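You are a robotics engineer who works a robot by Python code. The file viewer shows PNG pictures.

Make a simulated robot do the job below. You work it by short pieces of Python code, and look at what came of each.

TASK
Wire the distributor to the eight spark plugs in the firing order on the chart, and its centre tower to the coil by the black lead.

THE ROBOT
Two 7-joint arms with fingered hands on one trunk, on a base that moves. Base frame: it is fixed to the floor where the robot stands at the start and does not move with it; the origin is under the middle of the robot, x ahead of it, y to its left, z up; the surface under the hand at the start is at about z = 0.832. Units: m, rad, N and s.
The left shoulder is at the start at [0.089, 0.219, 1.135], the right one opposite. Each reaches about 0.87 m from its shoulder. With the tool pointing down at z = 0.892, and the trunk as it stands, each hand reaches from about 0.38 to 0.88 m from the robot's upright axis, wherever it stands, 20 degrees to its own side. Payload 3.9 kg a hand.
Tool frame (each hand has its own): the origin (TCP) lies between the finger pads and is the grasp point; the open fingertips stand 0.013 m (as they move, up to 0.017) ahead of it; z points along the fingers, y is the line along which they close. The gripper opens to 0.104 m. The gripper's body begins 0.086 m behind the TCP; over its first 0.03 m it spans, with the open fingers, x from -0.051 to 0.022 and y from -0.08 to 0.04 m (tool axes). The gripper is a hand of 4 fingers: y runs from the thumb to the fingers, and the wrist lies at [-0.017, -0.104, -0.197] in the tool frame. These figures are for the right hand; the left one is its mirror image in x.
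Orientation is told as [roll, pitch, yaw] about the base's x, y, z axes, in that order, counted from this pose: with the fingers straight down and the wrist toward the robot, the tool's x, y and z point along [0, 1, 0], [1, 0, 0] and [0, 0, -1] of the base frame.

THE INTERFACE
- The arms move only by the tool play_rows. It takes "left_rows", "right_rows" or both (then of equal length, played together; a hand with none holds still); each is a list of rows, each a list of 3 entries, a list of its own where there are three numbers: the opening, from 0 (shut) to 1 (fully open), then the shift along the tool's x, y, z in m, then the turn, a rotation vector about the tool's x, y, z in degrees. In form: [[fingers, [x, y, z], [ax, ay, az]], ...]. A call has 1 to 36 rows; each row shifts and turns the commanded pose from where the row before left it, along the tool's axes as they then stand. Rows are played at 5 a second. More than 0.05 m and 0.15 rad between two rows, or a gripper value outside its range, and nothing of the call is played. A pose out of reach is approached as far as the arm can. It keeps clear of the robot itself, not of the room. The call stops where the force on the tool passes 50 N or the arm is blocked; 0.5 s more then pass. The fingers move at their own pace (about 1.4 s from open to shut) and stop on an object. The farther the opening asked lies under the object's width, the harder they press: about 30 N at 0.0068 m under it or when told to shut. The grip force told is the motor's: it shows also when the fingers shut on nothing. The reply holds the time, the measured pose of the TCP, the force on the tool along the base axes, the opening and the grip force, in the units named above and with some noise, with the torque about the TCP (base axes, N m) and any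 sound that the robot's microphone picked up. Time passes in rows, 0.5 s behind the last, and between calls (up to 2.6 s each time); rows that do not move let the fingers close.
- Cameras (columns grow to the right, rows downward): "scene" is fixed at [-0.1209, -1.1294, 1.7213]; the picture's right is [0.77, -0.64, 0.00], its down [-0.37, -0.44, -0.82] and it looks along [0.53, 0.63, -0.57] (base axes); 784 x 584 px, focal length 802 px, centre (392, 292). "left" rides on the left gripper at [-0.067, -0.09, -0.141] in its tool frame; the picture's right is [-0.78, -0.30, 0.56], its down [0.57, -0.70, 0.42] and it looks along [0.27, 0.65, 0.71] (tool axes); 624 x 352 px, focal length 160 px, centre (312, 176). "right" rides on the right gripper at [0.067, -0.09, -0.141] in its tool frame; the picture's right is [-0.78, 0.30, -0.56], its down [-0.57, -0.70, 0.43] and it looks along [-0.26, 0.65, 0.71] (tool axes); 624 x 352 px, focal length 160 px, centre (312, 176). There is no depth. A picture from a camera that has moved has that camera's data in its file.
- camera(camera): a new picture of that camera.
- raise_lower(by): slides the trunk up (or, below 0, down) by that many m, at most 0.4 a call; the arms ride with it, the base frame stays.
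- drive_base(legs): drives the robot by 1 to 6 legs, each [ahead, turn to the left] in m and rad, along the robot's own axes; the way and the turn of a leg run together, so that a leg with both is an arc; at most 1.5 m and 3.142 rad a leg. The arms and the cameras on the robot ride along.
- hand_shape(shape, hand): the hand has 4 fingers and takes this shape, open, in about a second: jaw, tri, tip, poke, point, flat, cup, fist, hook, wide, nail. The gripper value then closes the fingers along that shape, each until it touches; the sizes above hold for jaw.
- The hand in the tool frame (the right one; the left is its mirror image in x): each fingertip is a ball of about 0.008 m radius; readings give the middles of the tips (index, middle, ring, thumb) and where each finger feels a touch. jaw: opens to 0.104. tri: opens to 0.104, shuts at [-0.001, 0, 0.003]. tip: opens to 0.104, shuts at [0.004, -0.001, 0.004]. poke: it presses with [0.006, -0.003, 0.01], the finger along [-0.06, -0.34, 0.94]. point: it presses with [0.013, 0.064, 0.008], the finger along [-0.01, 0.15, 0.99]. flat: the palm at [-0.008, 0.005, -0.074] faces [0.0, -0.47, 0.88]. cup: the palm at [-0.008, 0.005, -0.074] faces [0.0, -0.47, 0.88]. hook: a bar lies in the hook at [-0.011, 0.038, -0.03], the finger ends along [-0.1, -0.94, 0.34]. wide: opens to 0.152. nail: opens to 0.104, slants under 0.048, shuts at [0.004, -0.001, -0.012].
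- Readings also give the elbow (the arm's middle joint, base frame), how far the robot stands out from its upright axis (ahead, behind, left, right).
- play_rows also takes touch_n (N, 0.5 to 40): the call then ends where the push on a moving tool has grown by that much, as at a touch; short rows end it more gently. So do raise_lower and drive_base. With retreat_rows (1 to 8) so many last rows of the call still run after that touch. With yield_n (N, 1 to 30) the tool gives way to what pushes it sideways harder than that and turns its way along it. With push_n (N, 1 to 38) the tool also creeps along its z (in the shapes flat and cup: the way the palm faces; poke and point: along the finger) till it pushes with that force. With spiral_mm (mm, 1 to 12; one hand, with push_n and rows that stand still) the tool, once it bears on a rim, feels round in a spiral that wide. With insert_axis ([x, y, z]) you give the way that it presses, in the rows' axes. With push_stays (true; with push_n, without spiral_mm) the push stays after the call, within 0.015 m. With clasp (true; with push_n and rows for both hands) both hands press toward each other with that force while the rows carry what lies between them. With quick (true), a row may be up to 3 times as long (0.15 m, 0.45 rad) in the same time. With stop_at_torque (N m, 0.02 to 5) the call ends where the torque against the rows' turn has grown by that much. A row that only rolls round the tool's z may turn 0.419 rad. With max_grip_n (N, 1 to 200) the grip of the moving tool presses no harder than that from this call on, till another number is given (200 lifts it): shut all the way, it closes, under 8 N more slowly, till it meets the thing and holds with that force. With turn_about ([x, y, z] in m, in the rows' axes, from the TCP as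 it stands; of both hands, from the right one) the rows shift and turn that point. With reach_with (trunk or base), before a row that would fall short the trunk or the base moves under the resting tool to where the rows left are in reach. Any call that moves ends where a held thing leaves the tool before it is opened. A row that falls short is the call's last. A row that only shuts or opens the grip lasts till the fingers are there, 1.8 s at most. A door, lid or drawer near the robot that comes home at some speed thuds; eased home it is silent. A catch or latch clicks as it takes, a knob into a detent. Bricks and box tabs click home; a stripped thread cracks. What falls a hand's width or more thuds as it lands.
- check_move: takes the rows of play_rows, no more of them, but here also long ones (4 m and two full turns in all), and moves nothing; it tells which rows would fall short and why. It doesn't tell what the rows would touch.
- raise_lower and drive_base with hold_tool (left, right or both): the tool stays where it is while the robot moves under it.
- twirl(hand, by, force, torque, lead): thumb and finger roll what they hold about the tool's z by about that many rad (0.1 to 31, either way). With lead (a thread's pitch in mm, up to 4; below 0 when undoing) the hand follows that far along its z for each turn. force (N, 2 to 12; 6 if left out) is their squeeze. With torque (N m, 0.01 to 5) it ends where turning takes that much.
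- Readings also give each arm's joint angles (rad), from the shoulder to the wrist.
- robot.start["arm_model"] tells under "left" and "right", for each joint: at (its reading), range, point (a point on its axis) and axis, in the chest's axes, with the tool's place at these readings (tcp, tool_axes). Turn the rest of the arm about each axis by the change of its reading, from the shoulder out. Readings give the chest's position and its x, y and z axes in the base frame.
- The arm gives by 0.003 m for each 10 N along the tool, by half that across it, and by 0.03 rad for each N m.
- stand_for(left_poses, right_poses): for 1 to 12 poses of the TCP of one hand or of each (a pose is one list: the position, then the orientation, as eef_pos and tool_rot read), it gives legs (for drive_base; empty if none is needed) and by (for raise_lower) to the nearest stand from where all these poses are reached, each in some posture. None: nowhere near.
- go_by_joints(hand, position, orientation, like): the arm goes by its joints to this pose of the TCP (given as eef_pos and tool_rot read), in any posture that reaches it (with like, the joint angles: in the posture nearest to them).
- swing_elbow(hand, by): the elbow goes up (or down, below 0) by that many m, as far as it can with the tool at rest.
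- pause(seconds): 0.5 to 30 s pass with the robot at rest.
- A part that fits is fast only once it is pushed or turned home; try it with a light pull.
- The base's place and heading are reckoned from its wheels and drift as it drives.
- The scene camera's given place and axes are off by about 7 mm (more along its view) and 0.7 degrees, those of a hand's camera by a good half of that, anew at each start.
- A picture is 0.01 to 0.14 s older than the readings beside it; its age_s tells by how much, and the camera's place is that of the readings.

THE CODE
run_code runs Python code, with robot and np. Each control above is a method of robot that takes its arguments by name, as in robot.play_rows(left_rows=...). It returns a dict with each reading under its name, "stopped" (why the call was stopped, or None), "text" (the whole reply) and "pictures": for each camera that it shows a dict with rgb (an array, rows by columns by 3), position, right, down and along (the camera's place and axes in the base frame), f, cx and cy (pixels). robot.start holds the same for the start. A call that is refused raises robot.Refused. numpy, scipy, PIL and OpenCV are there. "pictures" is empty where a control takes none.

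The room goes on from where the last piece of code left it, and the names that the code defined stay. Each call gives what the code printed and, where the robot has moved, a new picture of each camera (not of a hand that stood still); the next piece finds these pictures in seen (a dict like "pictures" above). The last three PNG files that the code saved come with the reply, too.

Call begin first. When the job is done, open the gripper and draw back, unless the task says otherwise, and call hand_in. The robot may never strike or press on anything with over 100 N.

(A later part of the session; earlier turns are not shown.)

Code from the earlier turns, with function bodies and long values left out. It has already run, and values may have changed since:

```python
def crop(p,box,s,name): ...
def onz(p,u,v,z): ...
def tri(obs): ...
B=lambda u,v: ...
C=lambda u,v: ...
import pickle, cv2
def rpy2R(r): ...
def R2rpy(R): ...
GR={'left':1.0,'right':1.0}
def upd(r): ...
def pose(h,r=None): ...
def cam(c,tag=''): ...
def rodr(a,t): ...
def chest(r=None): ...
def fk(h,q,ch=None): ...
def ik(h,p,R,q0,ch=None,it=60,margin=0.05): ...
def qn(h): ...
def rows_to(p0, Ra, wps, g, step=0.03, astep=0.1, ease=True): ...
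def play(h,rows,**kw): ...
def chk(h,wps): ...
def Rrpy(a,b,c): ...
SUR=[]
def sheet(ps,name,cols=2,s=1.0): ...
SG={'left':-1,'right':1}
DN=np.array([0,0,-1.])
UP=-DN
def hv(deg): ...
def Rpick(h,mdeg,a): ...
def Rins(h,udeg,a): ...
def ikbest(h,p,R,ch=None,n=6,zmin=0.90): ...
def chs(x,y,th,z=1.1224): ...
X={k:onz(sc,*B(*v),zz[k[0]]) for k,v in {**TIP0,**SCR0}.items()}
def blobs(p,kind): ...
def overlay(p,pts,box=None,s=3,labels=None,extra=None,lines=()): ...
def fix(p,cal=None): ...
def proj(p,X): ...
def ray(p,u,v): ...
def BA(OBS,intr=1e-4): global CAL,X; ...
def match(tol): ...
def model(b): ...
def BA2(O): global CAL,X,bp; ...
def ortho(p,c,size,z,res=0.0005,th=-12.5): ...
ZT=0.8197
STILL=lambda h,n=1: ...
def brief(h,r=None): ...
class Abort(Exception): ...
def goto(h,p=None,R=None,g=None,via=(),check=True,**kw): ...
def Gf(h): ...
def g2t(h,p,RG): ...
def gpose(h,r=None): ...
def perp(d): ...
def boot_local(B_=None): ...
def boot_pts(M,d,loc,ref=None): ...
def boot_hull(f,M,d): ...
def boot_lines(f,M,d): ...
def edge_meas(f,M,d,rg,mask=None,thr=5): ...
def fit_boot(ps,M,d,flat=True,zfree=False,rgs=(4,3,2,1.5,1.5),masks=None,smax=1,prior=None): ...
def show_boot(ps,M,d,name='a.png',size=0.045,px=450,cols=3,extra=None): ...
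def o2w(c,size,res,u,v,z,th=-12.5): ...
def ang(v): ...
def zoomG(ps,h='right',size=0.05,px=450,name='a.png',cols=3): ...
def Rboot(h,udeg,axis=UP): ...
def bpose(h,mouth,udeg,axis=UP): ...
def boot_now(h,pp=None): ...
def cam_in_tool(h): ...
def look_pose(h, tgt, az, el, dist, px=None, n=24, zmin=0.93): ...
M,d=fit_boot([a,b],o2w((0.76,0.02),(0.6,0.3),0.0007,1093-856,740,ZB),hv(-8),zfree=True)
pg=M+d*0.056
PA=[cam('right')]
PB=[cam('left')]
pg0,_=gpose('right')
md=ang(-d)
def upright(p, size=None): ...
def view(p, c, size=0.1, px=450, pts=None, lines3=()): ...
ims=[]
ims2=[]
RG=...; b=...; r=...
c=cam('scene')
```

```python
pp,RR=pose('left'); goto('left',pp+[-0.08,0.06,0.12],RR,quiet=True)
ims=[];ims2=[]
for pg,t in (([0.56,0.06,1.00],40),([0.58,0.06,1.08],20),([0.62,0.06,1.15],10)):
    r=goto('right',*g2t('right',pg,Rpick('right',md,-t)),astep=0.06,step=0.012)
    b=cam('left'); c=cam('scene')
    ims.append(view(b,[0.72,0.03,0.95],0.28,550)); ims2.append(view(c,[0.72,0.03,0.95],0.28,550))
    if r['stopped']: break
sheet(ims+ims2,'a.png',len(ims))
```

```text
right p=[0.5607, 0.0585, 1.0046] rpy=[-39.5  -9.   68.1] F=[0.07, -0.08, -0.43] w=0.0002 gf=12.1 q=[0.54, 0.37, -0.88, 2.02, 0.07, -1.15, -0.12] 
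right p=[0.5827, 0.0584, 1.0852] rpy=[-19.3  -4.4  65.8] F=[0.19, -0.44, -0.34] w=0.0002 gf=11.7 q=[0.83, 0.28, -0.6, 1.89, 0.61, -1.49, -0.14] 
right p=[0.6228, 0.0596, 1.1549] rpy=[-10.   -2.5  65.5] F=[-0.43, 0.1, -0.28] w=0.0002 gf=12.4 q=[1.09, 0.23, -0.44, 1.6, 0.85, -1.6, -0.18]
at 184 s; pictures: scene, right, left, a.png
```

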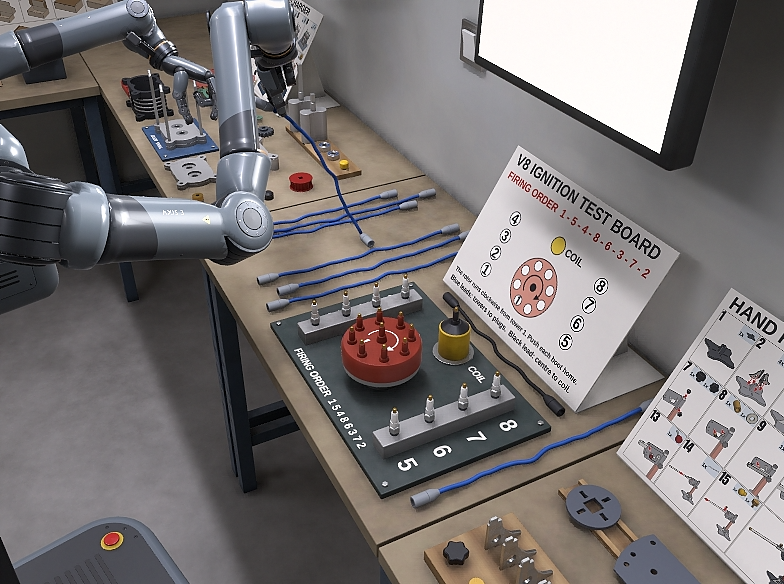

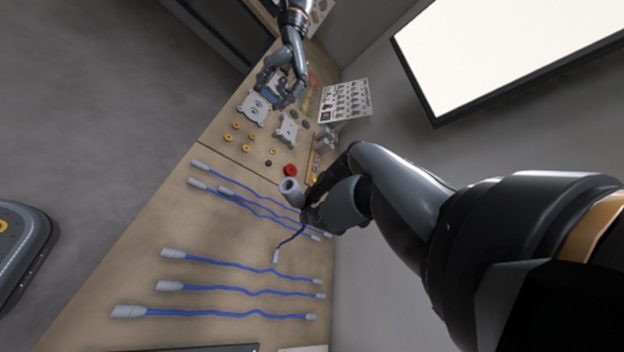

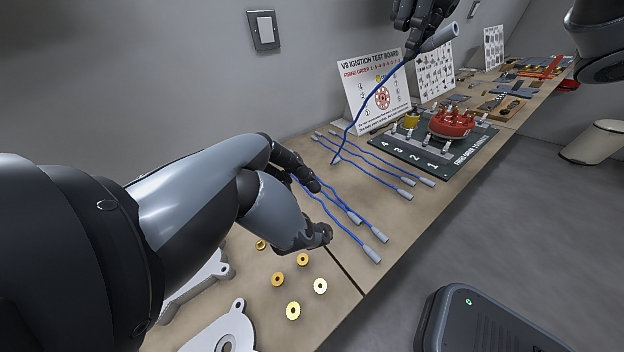

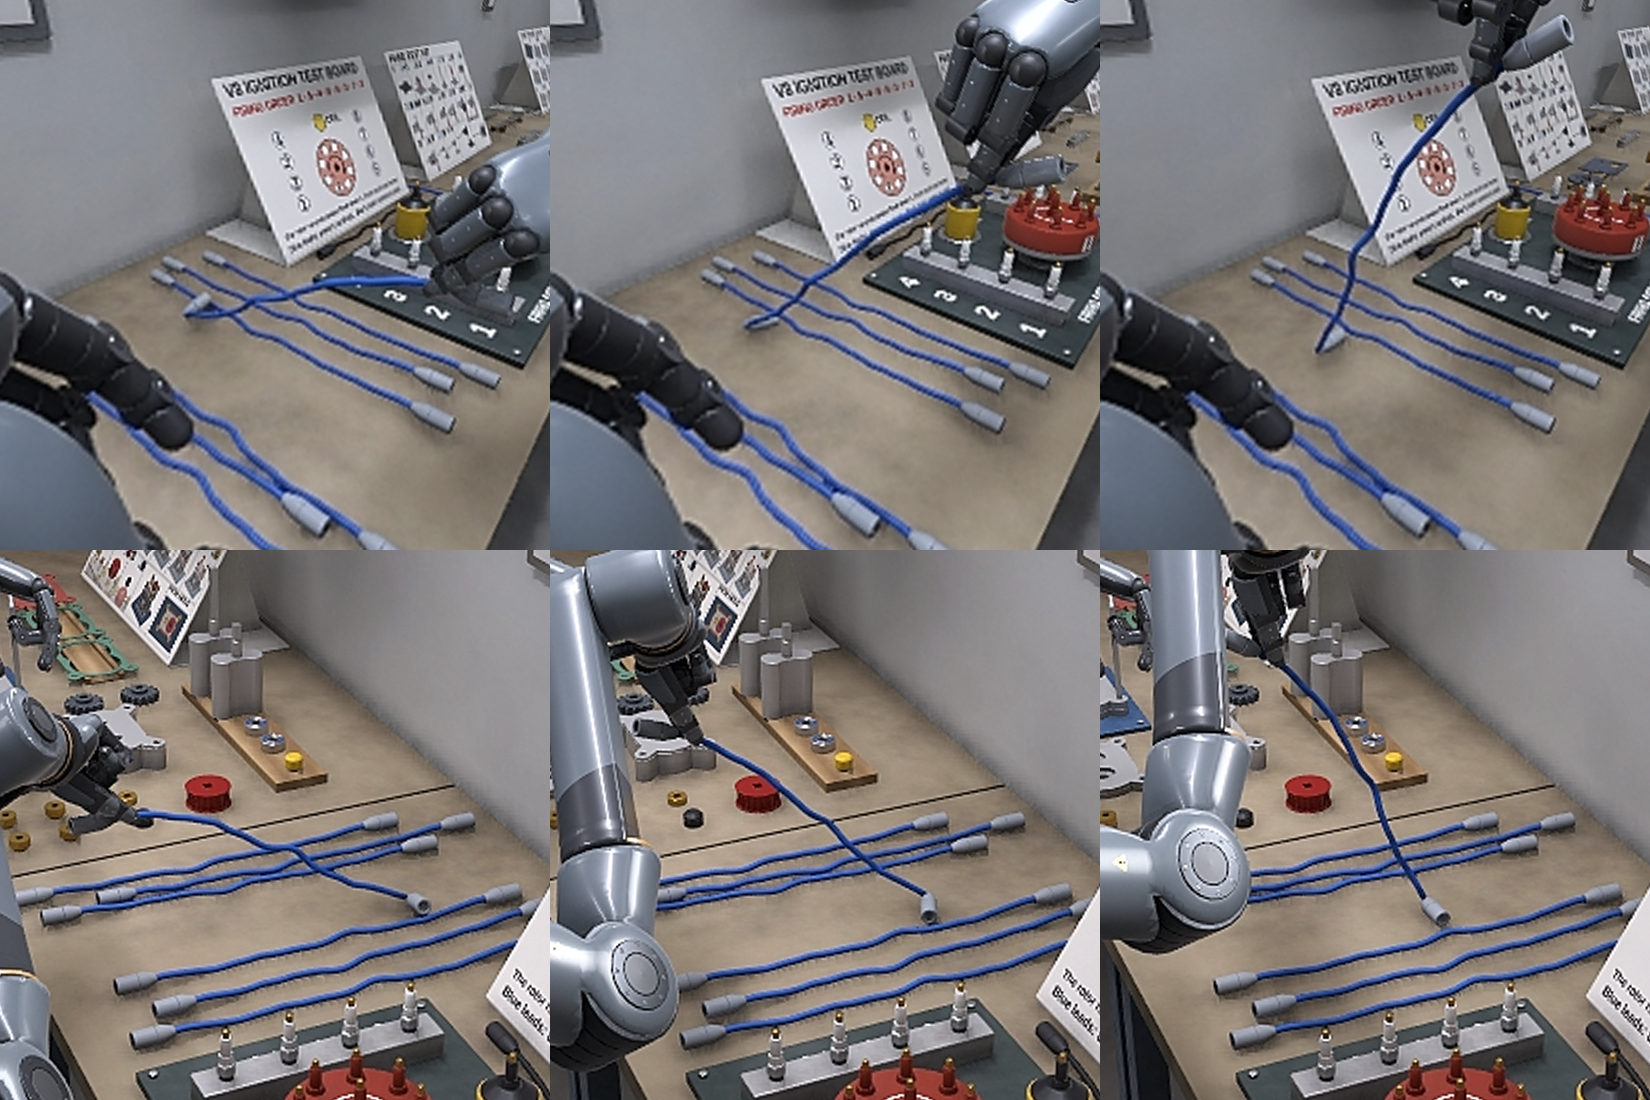

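```python
ims=[];ims2=[]
for pg,t in (([0.64,0.07,1.19],0),([0.66,0.08,1.23],-10)):
    r=goto('right',*g2t('right',pg,Rpick('right',md,-t)),astep=0.06,step=0.01)
    upd(robot.pause(seconds=1.5))
    b=cam('left'); c=cam('scene')
    ims.append(view(b,[0.72,0.03,0.98],0.28,650)); ims2.append(view(c,[0.72,0.03,0.98],0.28,650))
    if r['stopped']: break
sheet(ims+ims2,'a.png',len(ims))
```

```text
right p=[0.6448, 0.0723, 1.1927] rpy=[ 0.2  0.1 65. ] F=[-0.1, 0.39, -0.57] w=0.0002 gf=12.1 q=[1.32, 0.22, -0.39, 1.26, 1.05, -1.63, -0.18] 
right p=[0.664, 0.078, 1.2326] rpy=[ 9.8  2.3 65. ] F=[-0.27, 0.14, -0.64] w=0.0002 gf=12.0 q=[1.64, 0.19, -0.41, 0.73, 1.28, -1.62, -0.29]
at 194 s; pictures: scene, right, a.png
```

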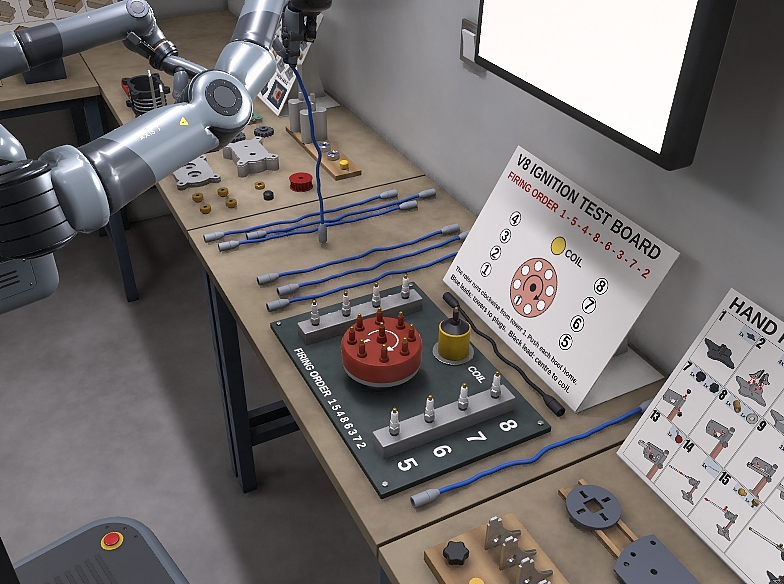

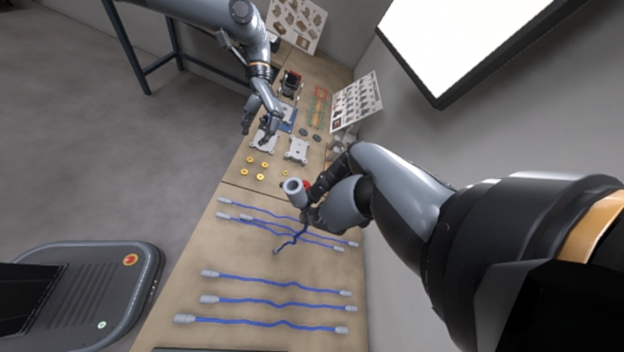

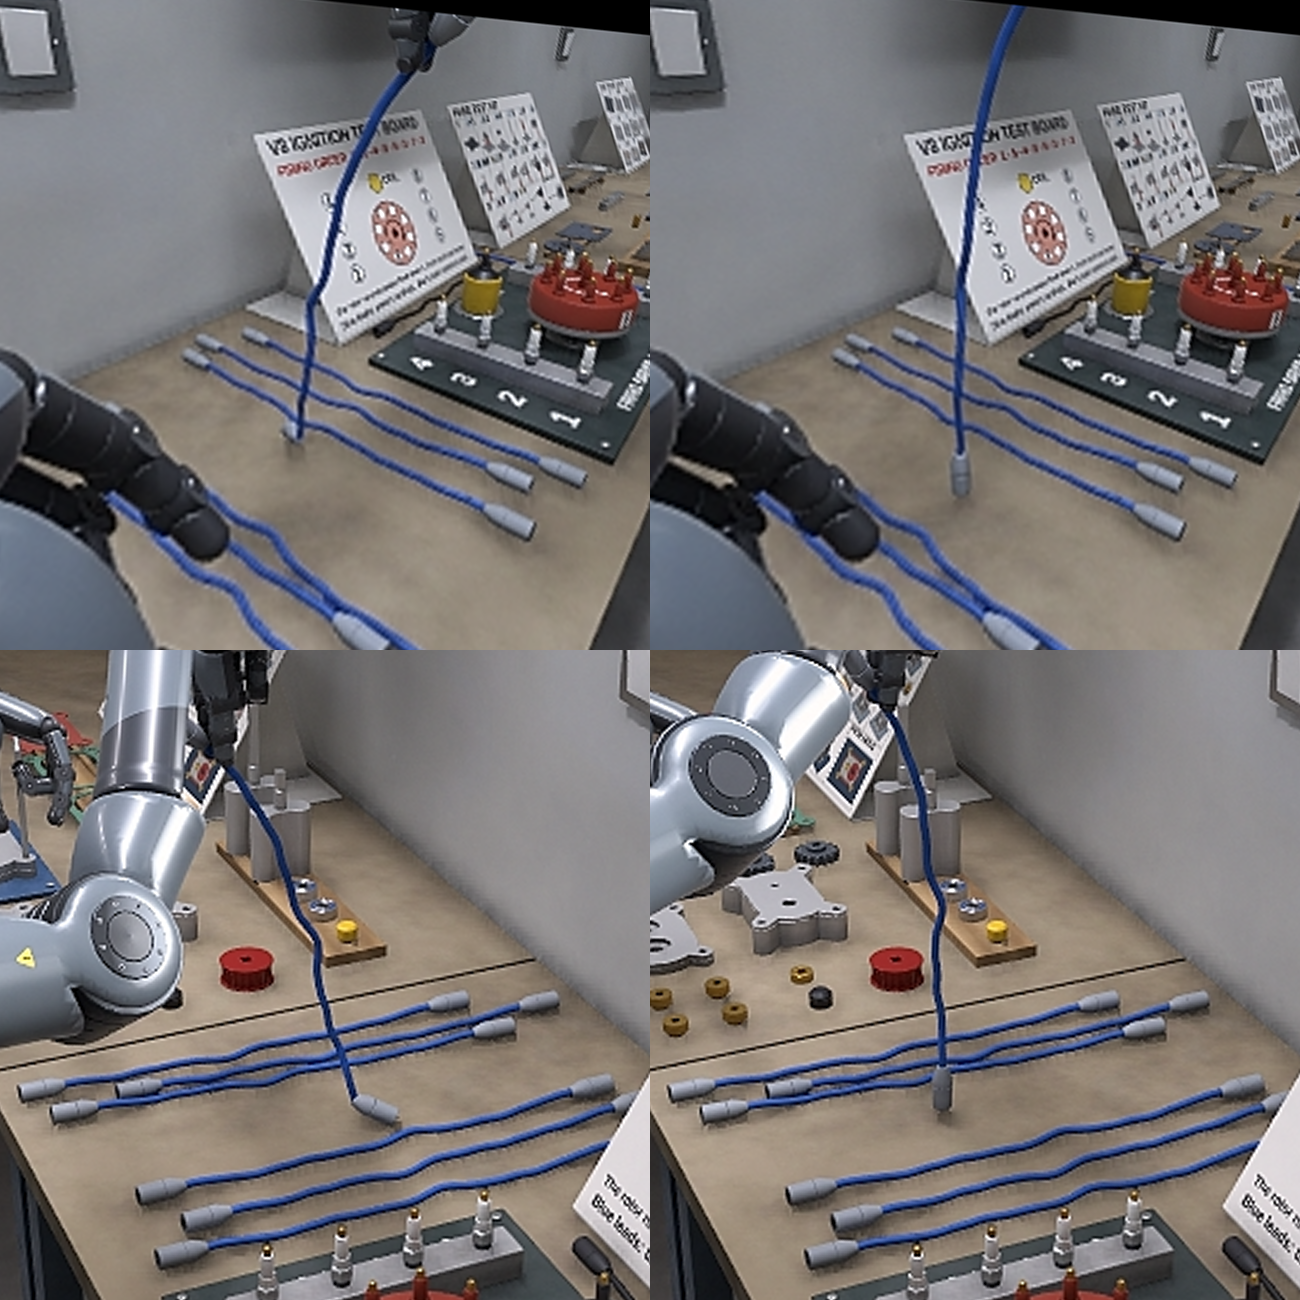

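```python
ims=[overlay(SUR[i],[],None,1.4) for i in (1,4,10,11)]
sheet(ims,'a.png',2)
crop(c,(440,0,784,200),3,'b.png')
```

```text
at 194 s; pictures: a.png, b.png
```

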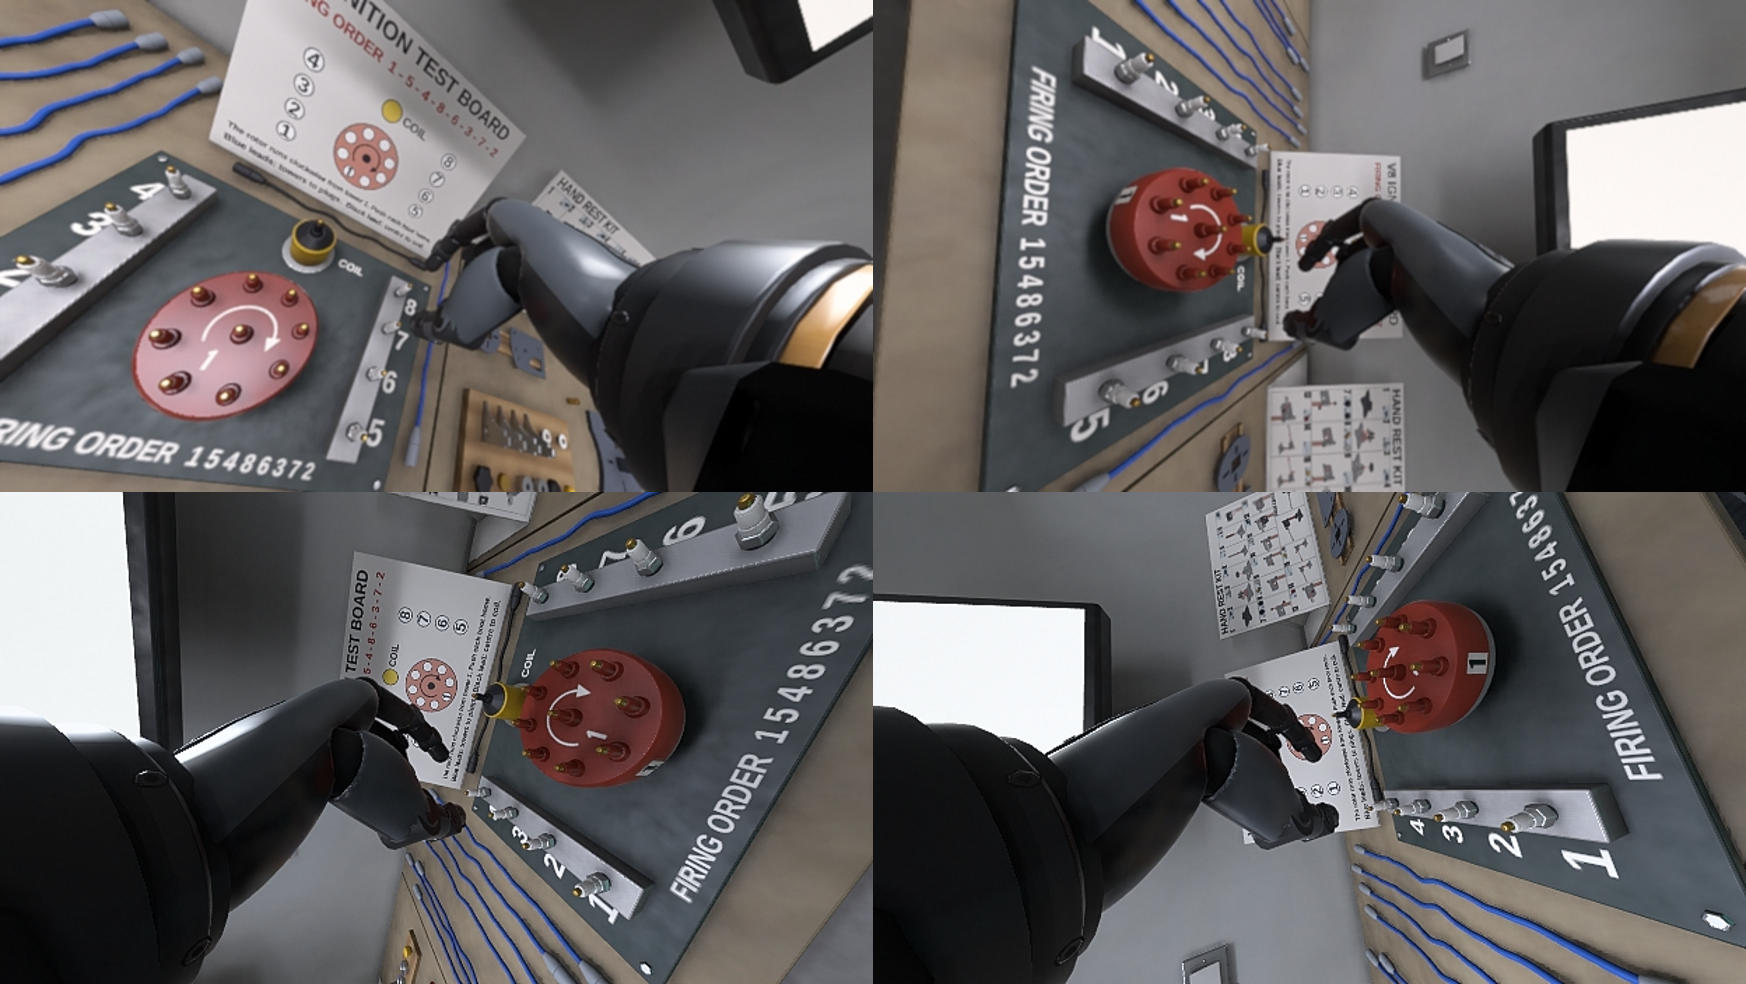

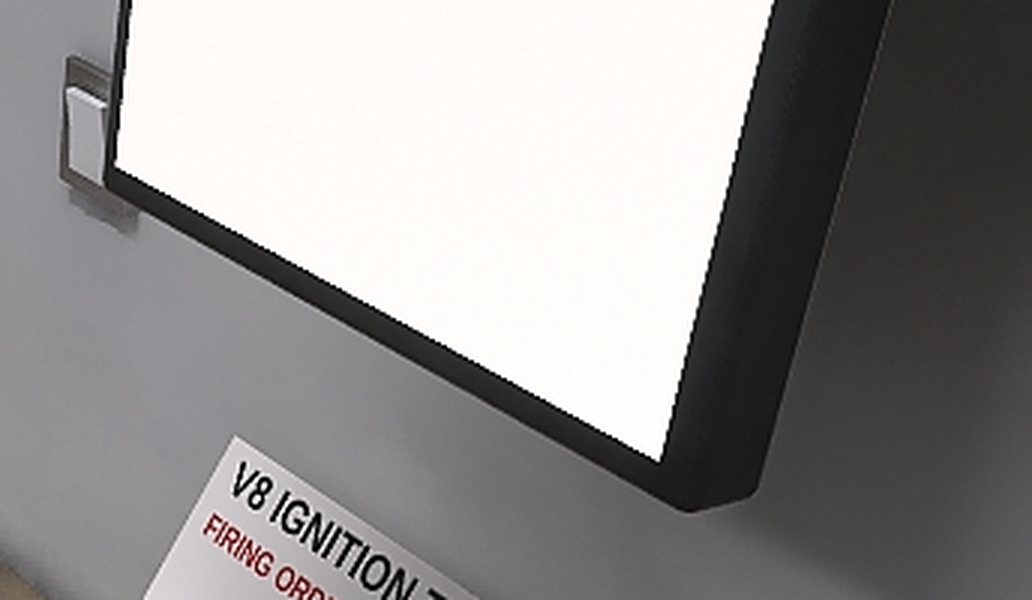

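```python
TH=-12.53
def toB(p): p=np.array(p); return np.stack([p@hv(TH),p@hv(TH+90),p[...,2]],-1)
def frB(x,y,z): return x*hv(TH)+y*hv(TH+90)+z*UP
fc=fix(c)
for n,o in dict(BR=[(fc,440+660/3,462/3),(fix(SUR[1]),813/1.4,52/1.4),(fix(SUR[11]),(1085-873)/1.4,(609-492)/1.4)],BL=[(fc,440+115/3,165/3),(fix(SUR[4]),(1566-873)/1.4,129/1.4)],
   chTL=[(fc,430+355/4,130+60/4),(fix(SUR[4]),(1401-873)/1.4,157/1.4)],chTR=[(fc,430+998/4,130+492/4),(fix(SUR[1]),527/1.4,135/1.4),(fix(SUR[10]),355/1.4,(552-492)/1.4)],
   chBL=[(fc,430+52/4,130+600/4),(fix(SUR[1]),209/1.4,138/1.4)]).items():
    P=tri(o); print(n,P,toB(P))
for k in ('C','P1','P4','P5','P8','K','S1','S3'): print(k,toB(X[k]))
print(toB(onz(fc,188,232,ZT)),toB(onz(fc,378,548,ZT)))
```

```text
BR [ 0.7172 -0.6564  1.3016] [ 0.8425 -0.4852  1.3016]
BL [ 0.8004 -0.2577  1.3016] [ 0.8372 -0.0779  1.3016]
chTL [ 0.9621 -0.2261  1.0878] [ 0.9882 -0.012   1.0878]
chTR [ 0.8713 -0.6367  1.0865] [ 0.9886 -0.4325  1.0865]
chBL [ 0.8162 -0.1936  0.8253] [ 0.8387 -0.0119  0.8253]
C [ 0.5933 -0.2229  0.9428]
P1 [ 0.5382 -0.0721  0.9064]
P4 [ 0.7195 -0.0721  0.9064]
P5 [ 0.5382 -0.3736  0.9064]
P8 [ 0.7195 -0.3736  0.9064]
K [ 0.7341 -0.2229  0.9263]
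S1 [ 0.4912 -0.01    0.8343]
S3 [ 0.7655 -0.4357  0.8343]
[0.438  0.4038 0.8197] [ 0.4373 -0.5198  0.8197]
at 194 s; pictures: none, as the robot has not moved
```

```python
M=tri([(fix(c),323,245),(fix(b),*proj(fix(b),view(b,[0.72,0.03,0.98],0.28,650)['position']+ (lambda v:v['along']+(961-650-325)/v['f']*v['right']+(495-325)/v['f']*v['down'])(view(b,[0.72,0.03,0.98],0.28,650))))])
M,d=fit_boot([b,c],M,UP,flat=False); print(M,d); show_boot([b,c],M,d,'b.png')
p,R=pose('right'); off=M-p; print(off)
goto('right',p+[-0.03,-0.04,0.10],R,step=0.01)
tg=X['P4']+[0,0,0.03]
goto('right',tg-off,R,step=0.008)
pp,RR=look_pose('left',X['P4']+[0,0,0.02],110,25,0.27); print(pp,np.degrees(R2rpy(RR)))
goto('left',pp,RR,via=[(np.array([0.6,0.1,1.05]),RR)])
upd(robot.pause(seconds=2))
b=cam('left'); c=cam('scene')
M,d=fit_boot([b,c],pose('right')[0]+off,UP,flat=False,rgs=(6,5,4,3,2,1.5)); print(M,d,M-X['P4']); show_boot([b,c],M,d,extra=[X['P4']])
```

```text
[0.713  0.0708 0.8304] [0.0134 0.0029 0.9999]
[ 0.0488 -0.0073 -0.402 ]
right p=[0.6347, 0.0382, 1.3337] rpy=[ 9.7  2.4 65.1] F=[0.26, -0.14, -0.15] w=0.0002 gf=12.3 q=[1.76, 0.29, -0.33, 0.76, 1.32, -1.79, -0.22] 
right p=[0.6396, -0.2194, 1.3369] rpy=[ 9.7  2.4 65.1] F=[-0.42, 0.16, -0.34] w=0.0002 gf=12.2 q=[1.66, 0.77, -0.44, 0.77, 1.61, -1.97, -0.51] 
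[ 0.7379 -0.058   0.9468] [-29.3196 -28.5823 -19.8688]
left p=[0.7373, -0.0564, 0.9476] rpy=[-29.2 -28.5 -19.9] F=[0.35, 0.05, 0.0] w=0.035 gf=0.1 q=[0.88, 0.45, -0.96, 1.23, 0.84, -0.25, 0.61] 
[ 0.6897 -0.2303  0.9356] [0.0039 0.0241 0.9997] [ 0.003  -0.0038  0.0292]
at 213 s; pictures: scene, right, left, b.png, a.png
```

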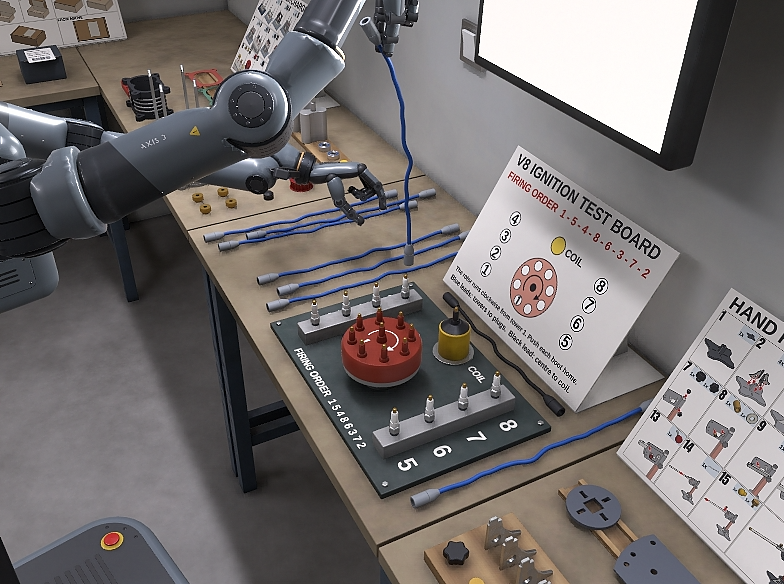

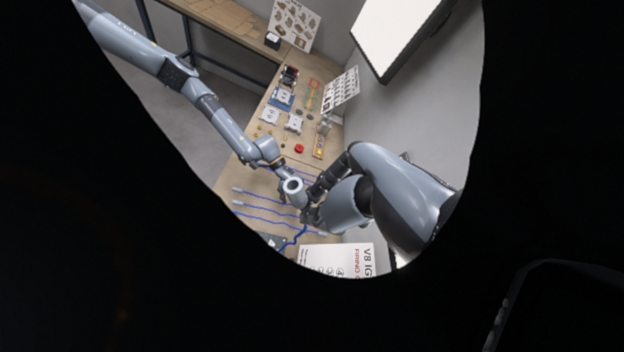

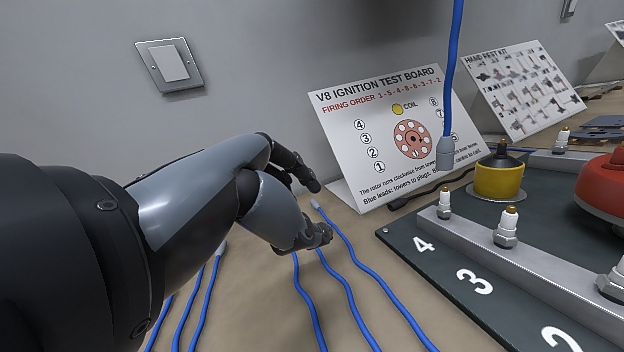

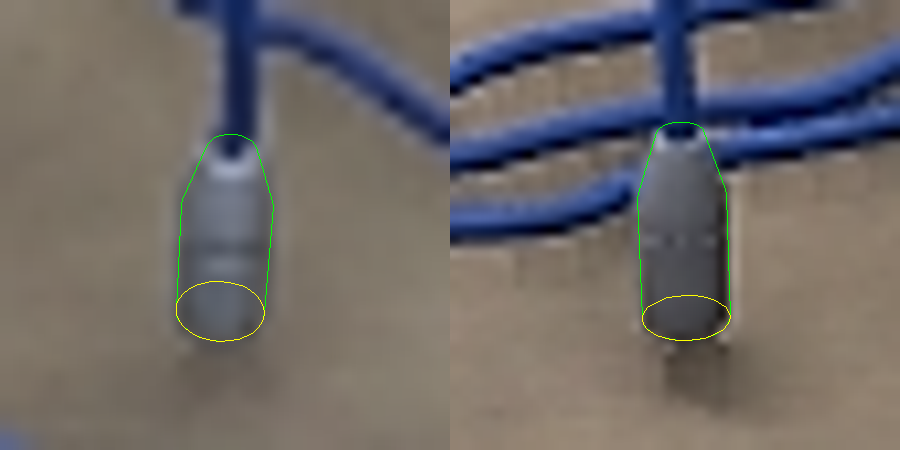

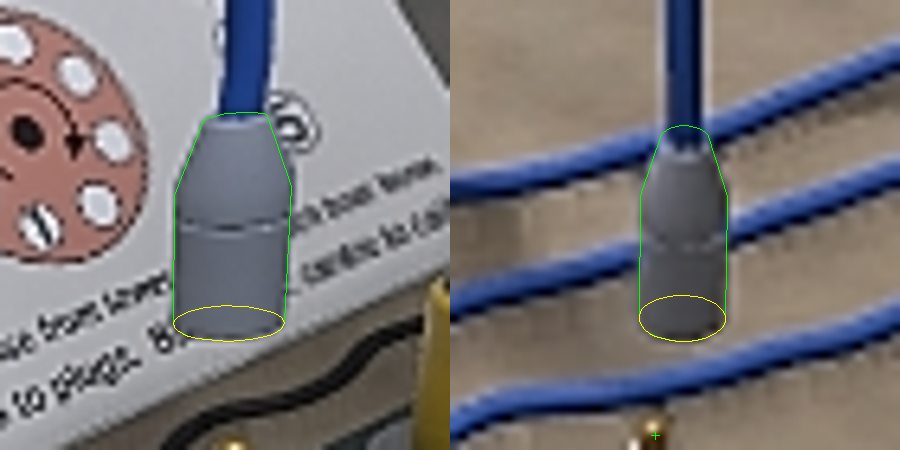

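```python
p,R=pose('right'); off=M-p
goto('right',X['P4']+[0,0,0.010]-off,R,step=0.002)
for i in range(4):
    upd(robot.pause(seconds=0.7)); b=cam('left'); c=cam('scene')
    M,d=fit_boot([b,c],pose('right')[0]+off,UP,flat=False,rgs=(4,3,2,1.5)); print(M-X['P4'],d,pose('right')[0])
show_boot([b,c],M,d,extra=[X['P4']]);
```

```text
right p=[0.6366, -0.2167, 1.3166] rpy=[ 9.8  2.3 65.1] F=[-0.12, 0.54, -0.39] w=0.0002 gf=12.2 q=[1.58, 0.83, -0.5, 0.92, 1.71, -1.91, -0.46] 
[ 0.001  -0.0003  0.0089] [0.0042 0.0065 1.    ] [ 0.6367 -0.2164  1.3166]
[0.0008 0.0003 0.0088] [0.0052 0.0033 1.    ] [ 0.6367 -0.2165  1.3166]
[0.0007 0.0003 0.0088] [0.0023 0.0053 1.    ] [ 0.6367 -0.2165  1.3166]
[0.0006 0.0005 0.0087] [ 0.0056 -0.0033  1.    ] [ 0.6367 -0.2165  1.3166]
at 219 s; pictures: scene, right, a.png
```

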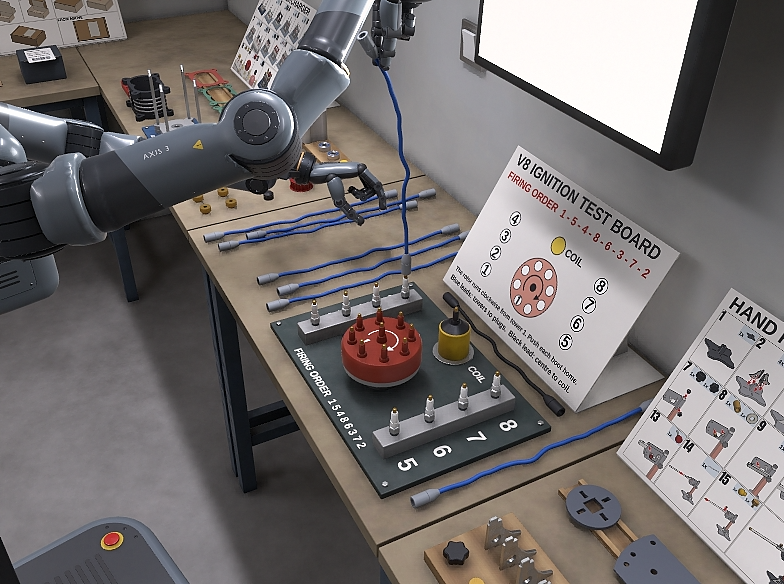

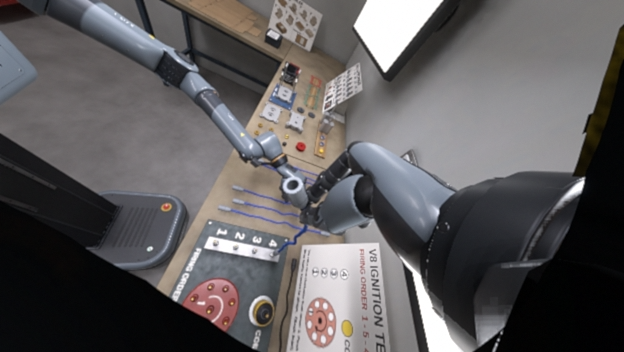

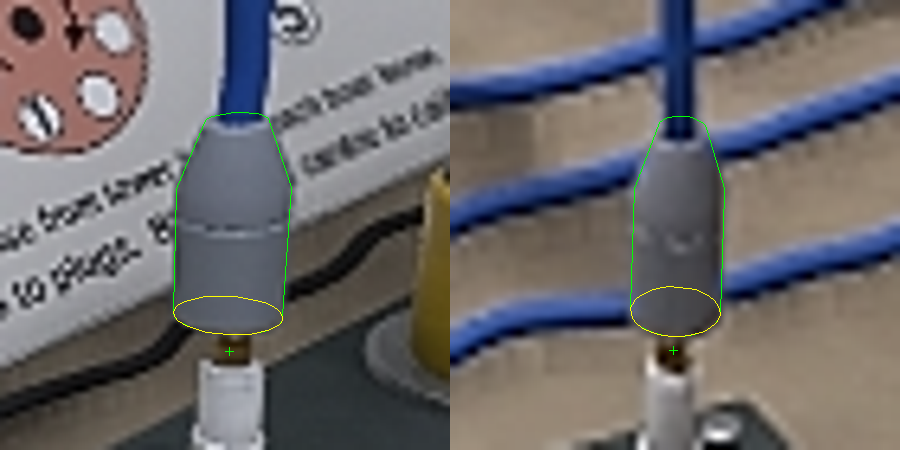

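```python
p,R=pose('right'); ims=[];ims2=[]
for i in range(1,5):
    goto('right',p+[-0.0005,-0.0003,-0.008*i],R,step=0.002)
    b=cam('left'); c=cam('scene')
    ims.append(view(b,X['P4'],0.04,400)); ims2.append(view(c,X['P4'],0.04,400))
sheet(ims+ims2,'a.png',4)
```

```text
right p=[0.6367, -0.2158, 1.3079] rpy=[ 9.8  2.3 65.1] F=[0.46, -0.33, -0.49] w=0.0002 gf=12.0 q=[1.55, 0.84, -0.49, 0.96, 1.72, -1.9, -0.45] 
right p=[0.6369, -0.2166, 1.3014] rpy=[ 9.8  2.3 65.1] F=[-0.01, -0.11, -0.62] w=0.0002 gf=12.1 q=[1.53, 0.85, -0.48, 0.98, 1.72, -1.89, -0.45] 
right p=[0.6358, -0.2182, 1.2922] rpy=[ 9.8  2.3 65.1] F=[-0.38, 0.04, 0.06] w=0.0002 gf=11.9 q=[1.49, 0.86, -0.48, 1.02, 1.72, -1.87, -0.44] 
right p=[0.6357, -0.2162, 1.2844] rpy=[ 9.7  2.3 65. ] F=[-0.01, -0.01, -0.04] w=0.0002 gf=12.3 q=[1.48, 0.88, -0.51, 1.05, 1.75, -1.85, -0.44]
at 226 s; pictures: scene, right, a.png
```

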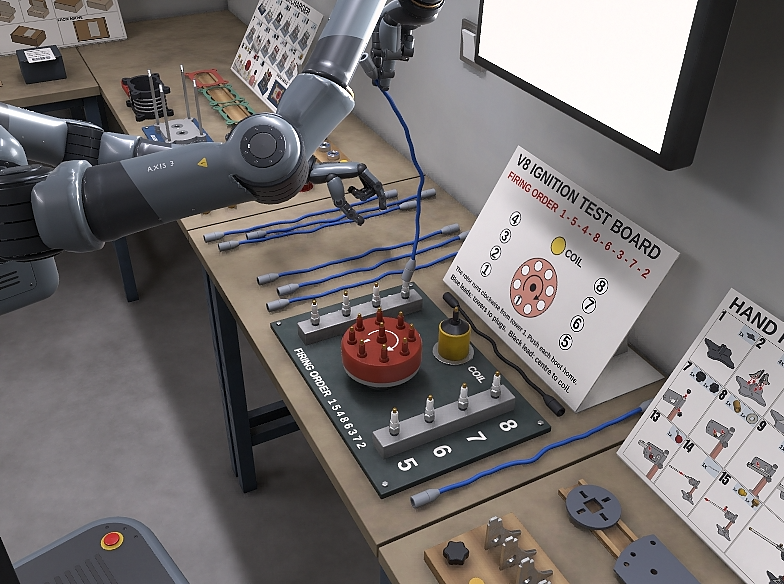

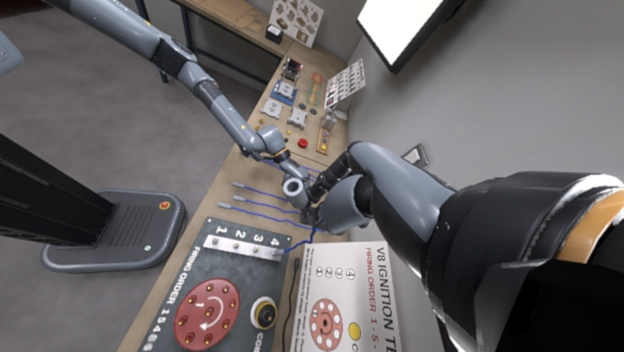

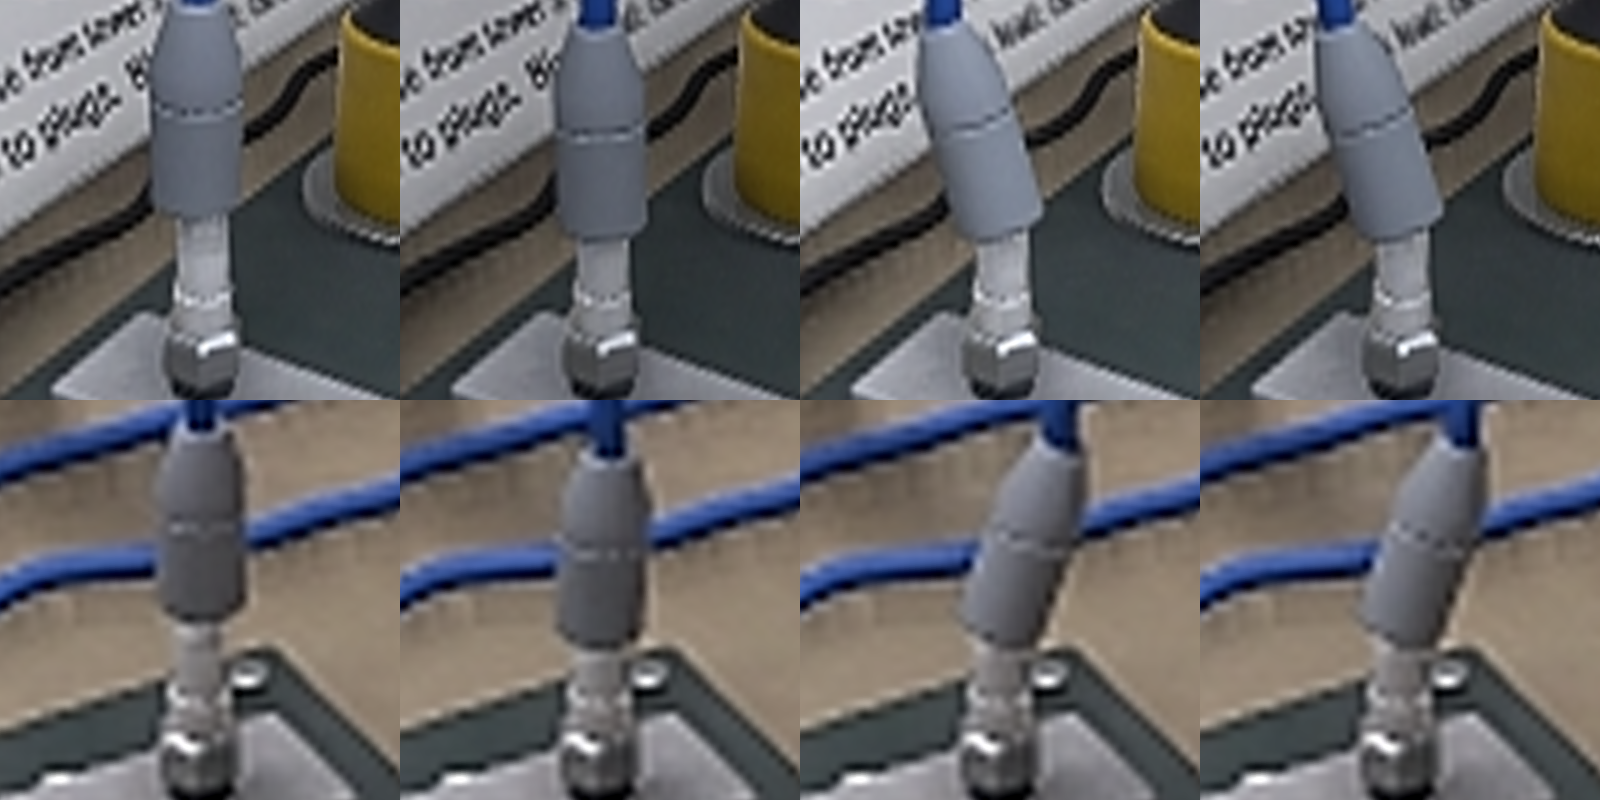

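```python
ims=[];ims2=[]
for dv in ([-0.0005,-0.0003,-0.008],[-0.002,0.0002,-0.009],[-0.002,0.0002,-0.015],[-0.002,0.0002,-0.019]):
    goto('right',p+dv,R,step=0.002,exact=True); upd(robot.pause(seconds=1))
    b=cam('left'); c=cam('scene')
    ims.append(view(b,X['P4'],0.04,400)); ims2.append(view(c,X['P4'],0.04,400))
sheet(ims+ims2,'a.png',4)
```

```text
right p=[0.6357, -0.2151, 1.3097] rpy=[ 9.7  2.4 65.2] F=[-0.08, -0.07, -0.32] w=0.0002 gf=11.6 q=[1.56, 0.85, -0.51, 0.95, 1.73, -1.89, -0.45] 
right p=[0.6335, -0.2158, 1.306] rpy=[ 9.8  2.5 65.1] F=[0.11, 0.27, -0.56] w=0.0002 gf=12.2 q=[1.54, 0.86, -0.51, 0.98, 1.74, -1.88, -0.44] 
right p=[0.6344, -0.2162, 1.3025] rpy=[ 9.7  1.9 65.1] F=[-0.13, -0.28, -0.68] w=0.0002 gf=11.7 q=[1.52, 0.87, -0.5, 1.01, 1.74, -1.87, -0.44] 
right p=[0.6349, -0.2164, 1.2978] rpy=[ 9.9  2.4 65.1] F=[-0.91, -0.1, -0.17] w=0.0002 gf=12.0 q=[1.52, 0.86, -0.5, 1.01, 1.74, -1.87, -0.44]
at 244 s; pictures: scene, right, a.png
```

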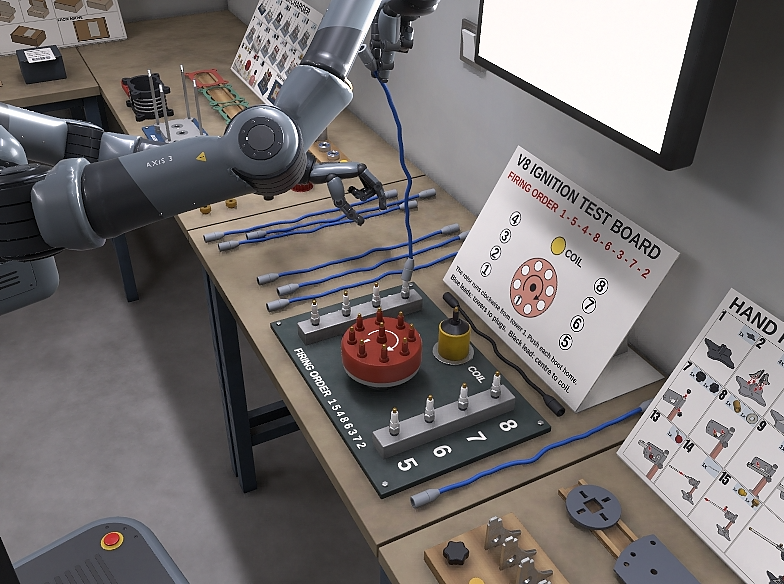

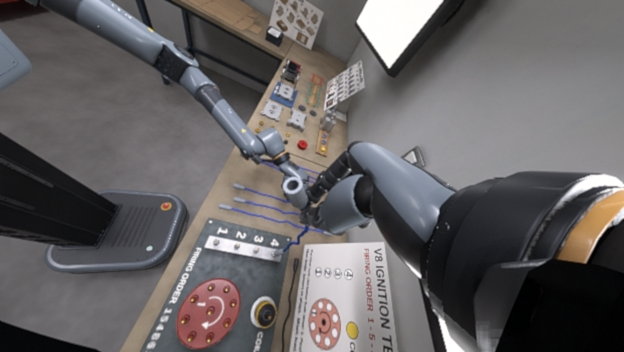

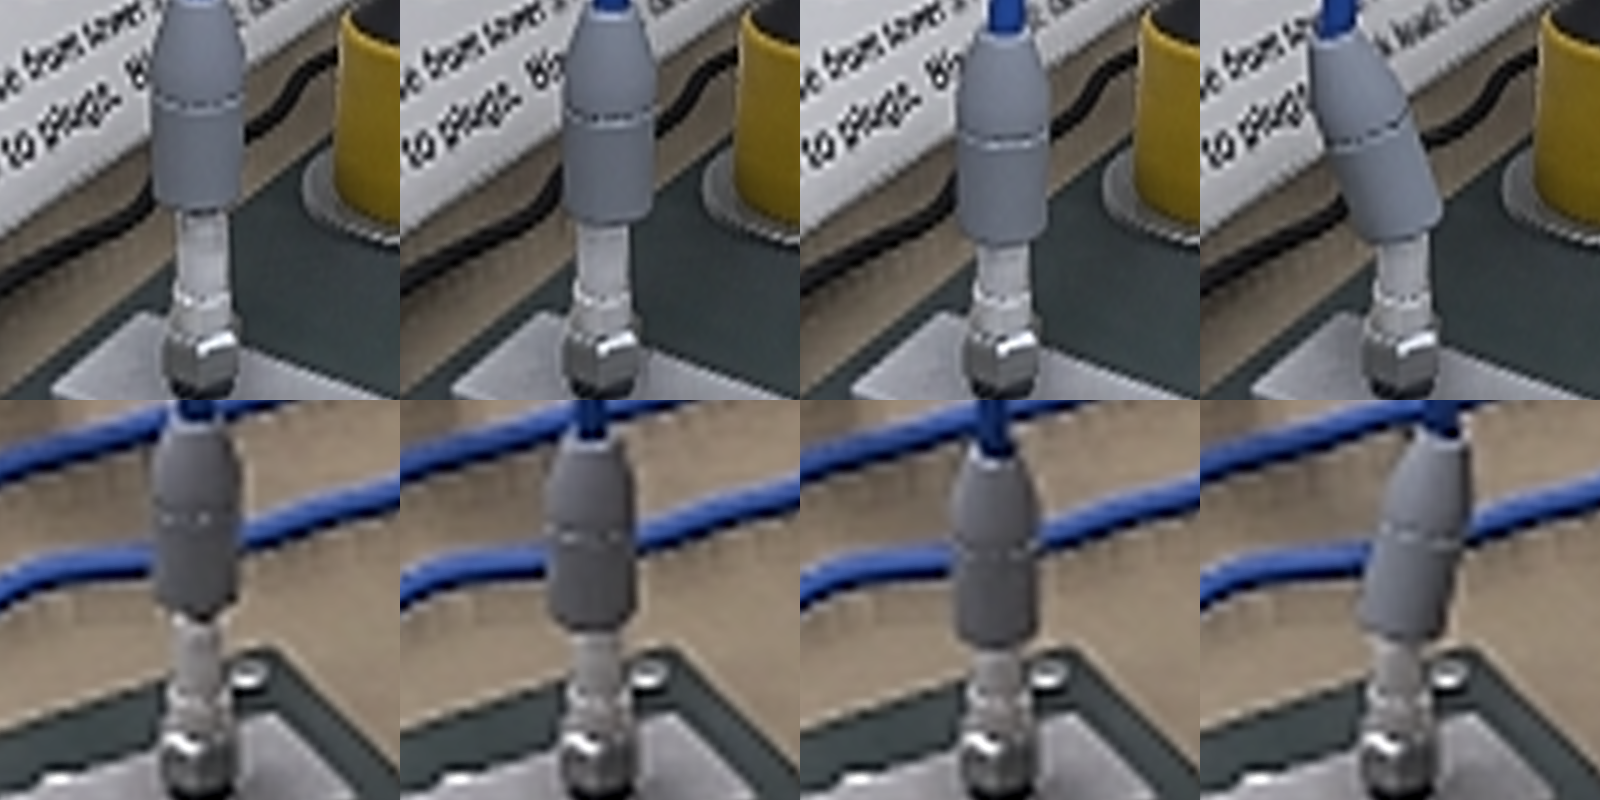

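```python
goto('right',p+[-0.002,0.0002,-0.011],R,step=0.002,quiet=True)
goto('right',p+[-0.002,0.0002,-0.014],R,step=0.001)
def Rup(h,udeg,beta):
    u=hv(udeg); b=np.radians(beta); z=np.cos(b)*DN-np.sin(b)*u; x=SG[h]*(-np.cos(b)*u-np.sin(b)*DN)
    return np.c_[x,np.cross(z,x),z]
for u in (30,50,70,90,110):
    pp,RR=g2t('left',X['P4']+[0,0,0.018],Rup('left',u,32)); q,e,mg,pts=ik('left',pp,RR,qn('left')); print(u,round(e,3),round(mg,2),q,pts[3],pts[5],toB(pts[6]))
```

```text
right p=[0.6351, -0.2172, 1.3031] rpy=[ 9.7  2.4 65.1] F=[0.09, 0.44, -0.37] w=0.0002 gf=11.7 q=[1.54, 0.86, -0.5, 0.98, 1.74, -1.88, -0.45] 
30 0.095 0.32 [ 1.3014 -0.0788 -0.9296  0.5015  1.5708 -1.0162 -0.0632] [0.3443 0.11   1.1552] [ 0.6406 -0.0619  1.0708] [0.6473 0.0449 1.0281]
50 0.046 0.06 [ 1.4722 -0.2635 -0.9896  0.0954  1.6762 -0.814   0.0924] [0.3213 0.0512 1.1883] [ 0.6342 -0.0698  1.0791] [0.6545 0.0403 1.0371]
70 0.0 0.36 [ 1.3079 -0.0443 -1.1575  0.6499  1.1183 -0.7057  1.0259] [0.3461 0.1169 1.1525] [ 0.6226 -0.0941  1.0962] [0.6579 0.0225 1.0549]
90 0.0 0.36 [ 1.1896 -0.0451 -1.1168  0.819   0.5894 -0.8713  1.6495] [0.3373 0.1264 1.1227] [ 0.5812 -0.124   1.0962] [ 0.6293 -0.0042  1.0549]
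110 0.0 0.26 [ 1.21   -0.1458 -1.1567  0.7437  0.407  -1.0571  2.0741] [0.3258 0.0985 1.1239] [ 0.5525 -0.1662  1.0962] [ 0.6115 -0.0392  1.0549]
at 246 s; pictures: scene, right
```

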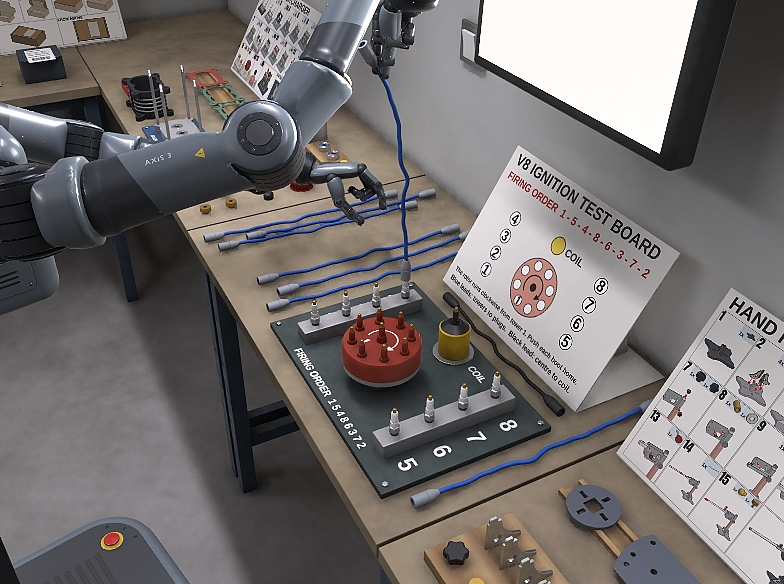

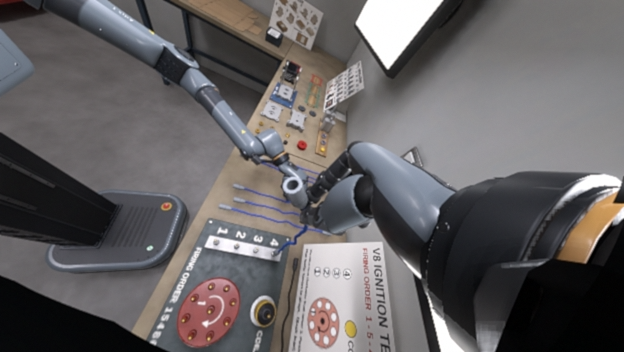

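```python
RG=Rup('left',90,35); pg=X['P4']+[0,0,0.0185]
goto('left',*g2t('left',pg+hv(90)*0.07+UP*0.03,RG),g=0.36,astep=0.08)
goto('left',*g2t('left',pg+hv(90)*0.035+UP*0.0,RG),exact=True,step=0.01)
b=cam('left'); c=cam('scene')
M,d=fit_boot([b,c],X['P4']-[0,0,0.003],UP,flat=False,rgs=(3,2,1.5)); print(M-X['P4'],d)
show_boot([b,c],M,d,extra=[X['P4']]);
```

```text
left p=[0.6872, -0.1509, 0.9553] rpy=[-34.5   7.5  11.3] F=[-0.24, -0.19, -0.06] w=0.0362 gf=0.1 q=[0.97, 0.14, -0.88, 1.2, 0.47, -1.02, 1.53] 
left p=[0.6859, -0.1873, 0.9237] rpy=[-34.3   7.8  11.3] F=[0.12, 0.21, 0.08] w=0.0362 gf=0.1 q=[1.01, 0.02, -0.92, 1.0, 0.44, -0.93, 1.56] 
[ 0.0006  0.0013 -0.0064] [ 0.0121 -0.0204  0.9997]
at 253 s; pictures: scene, left, a.png
```

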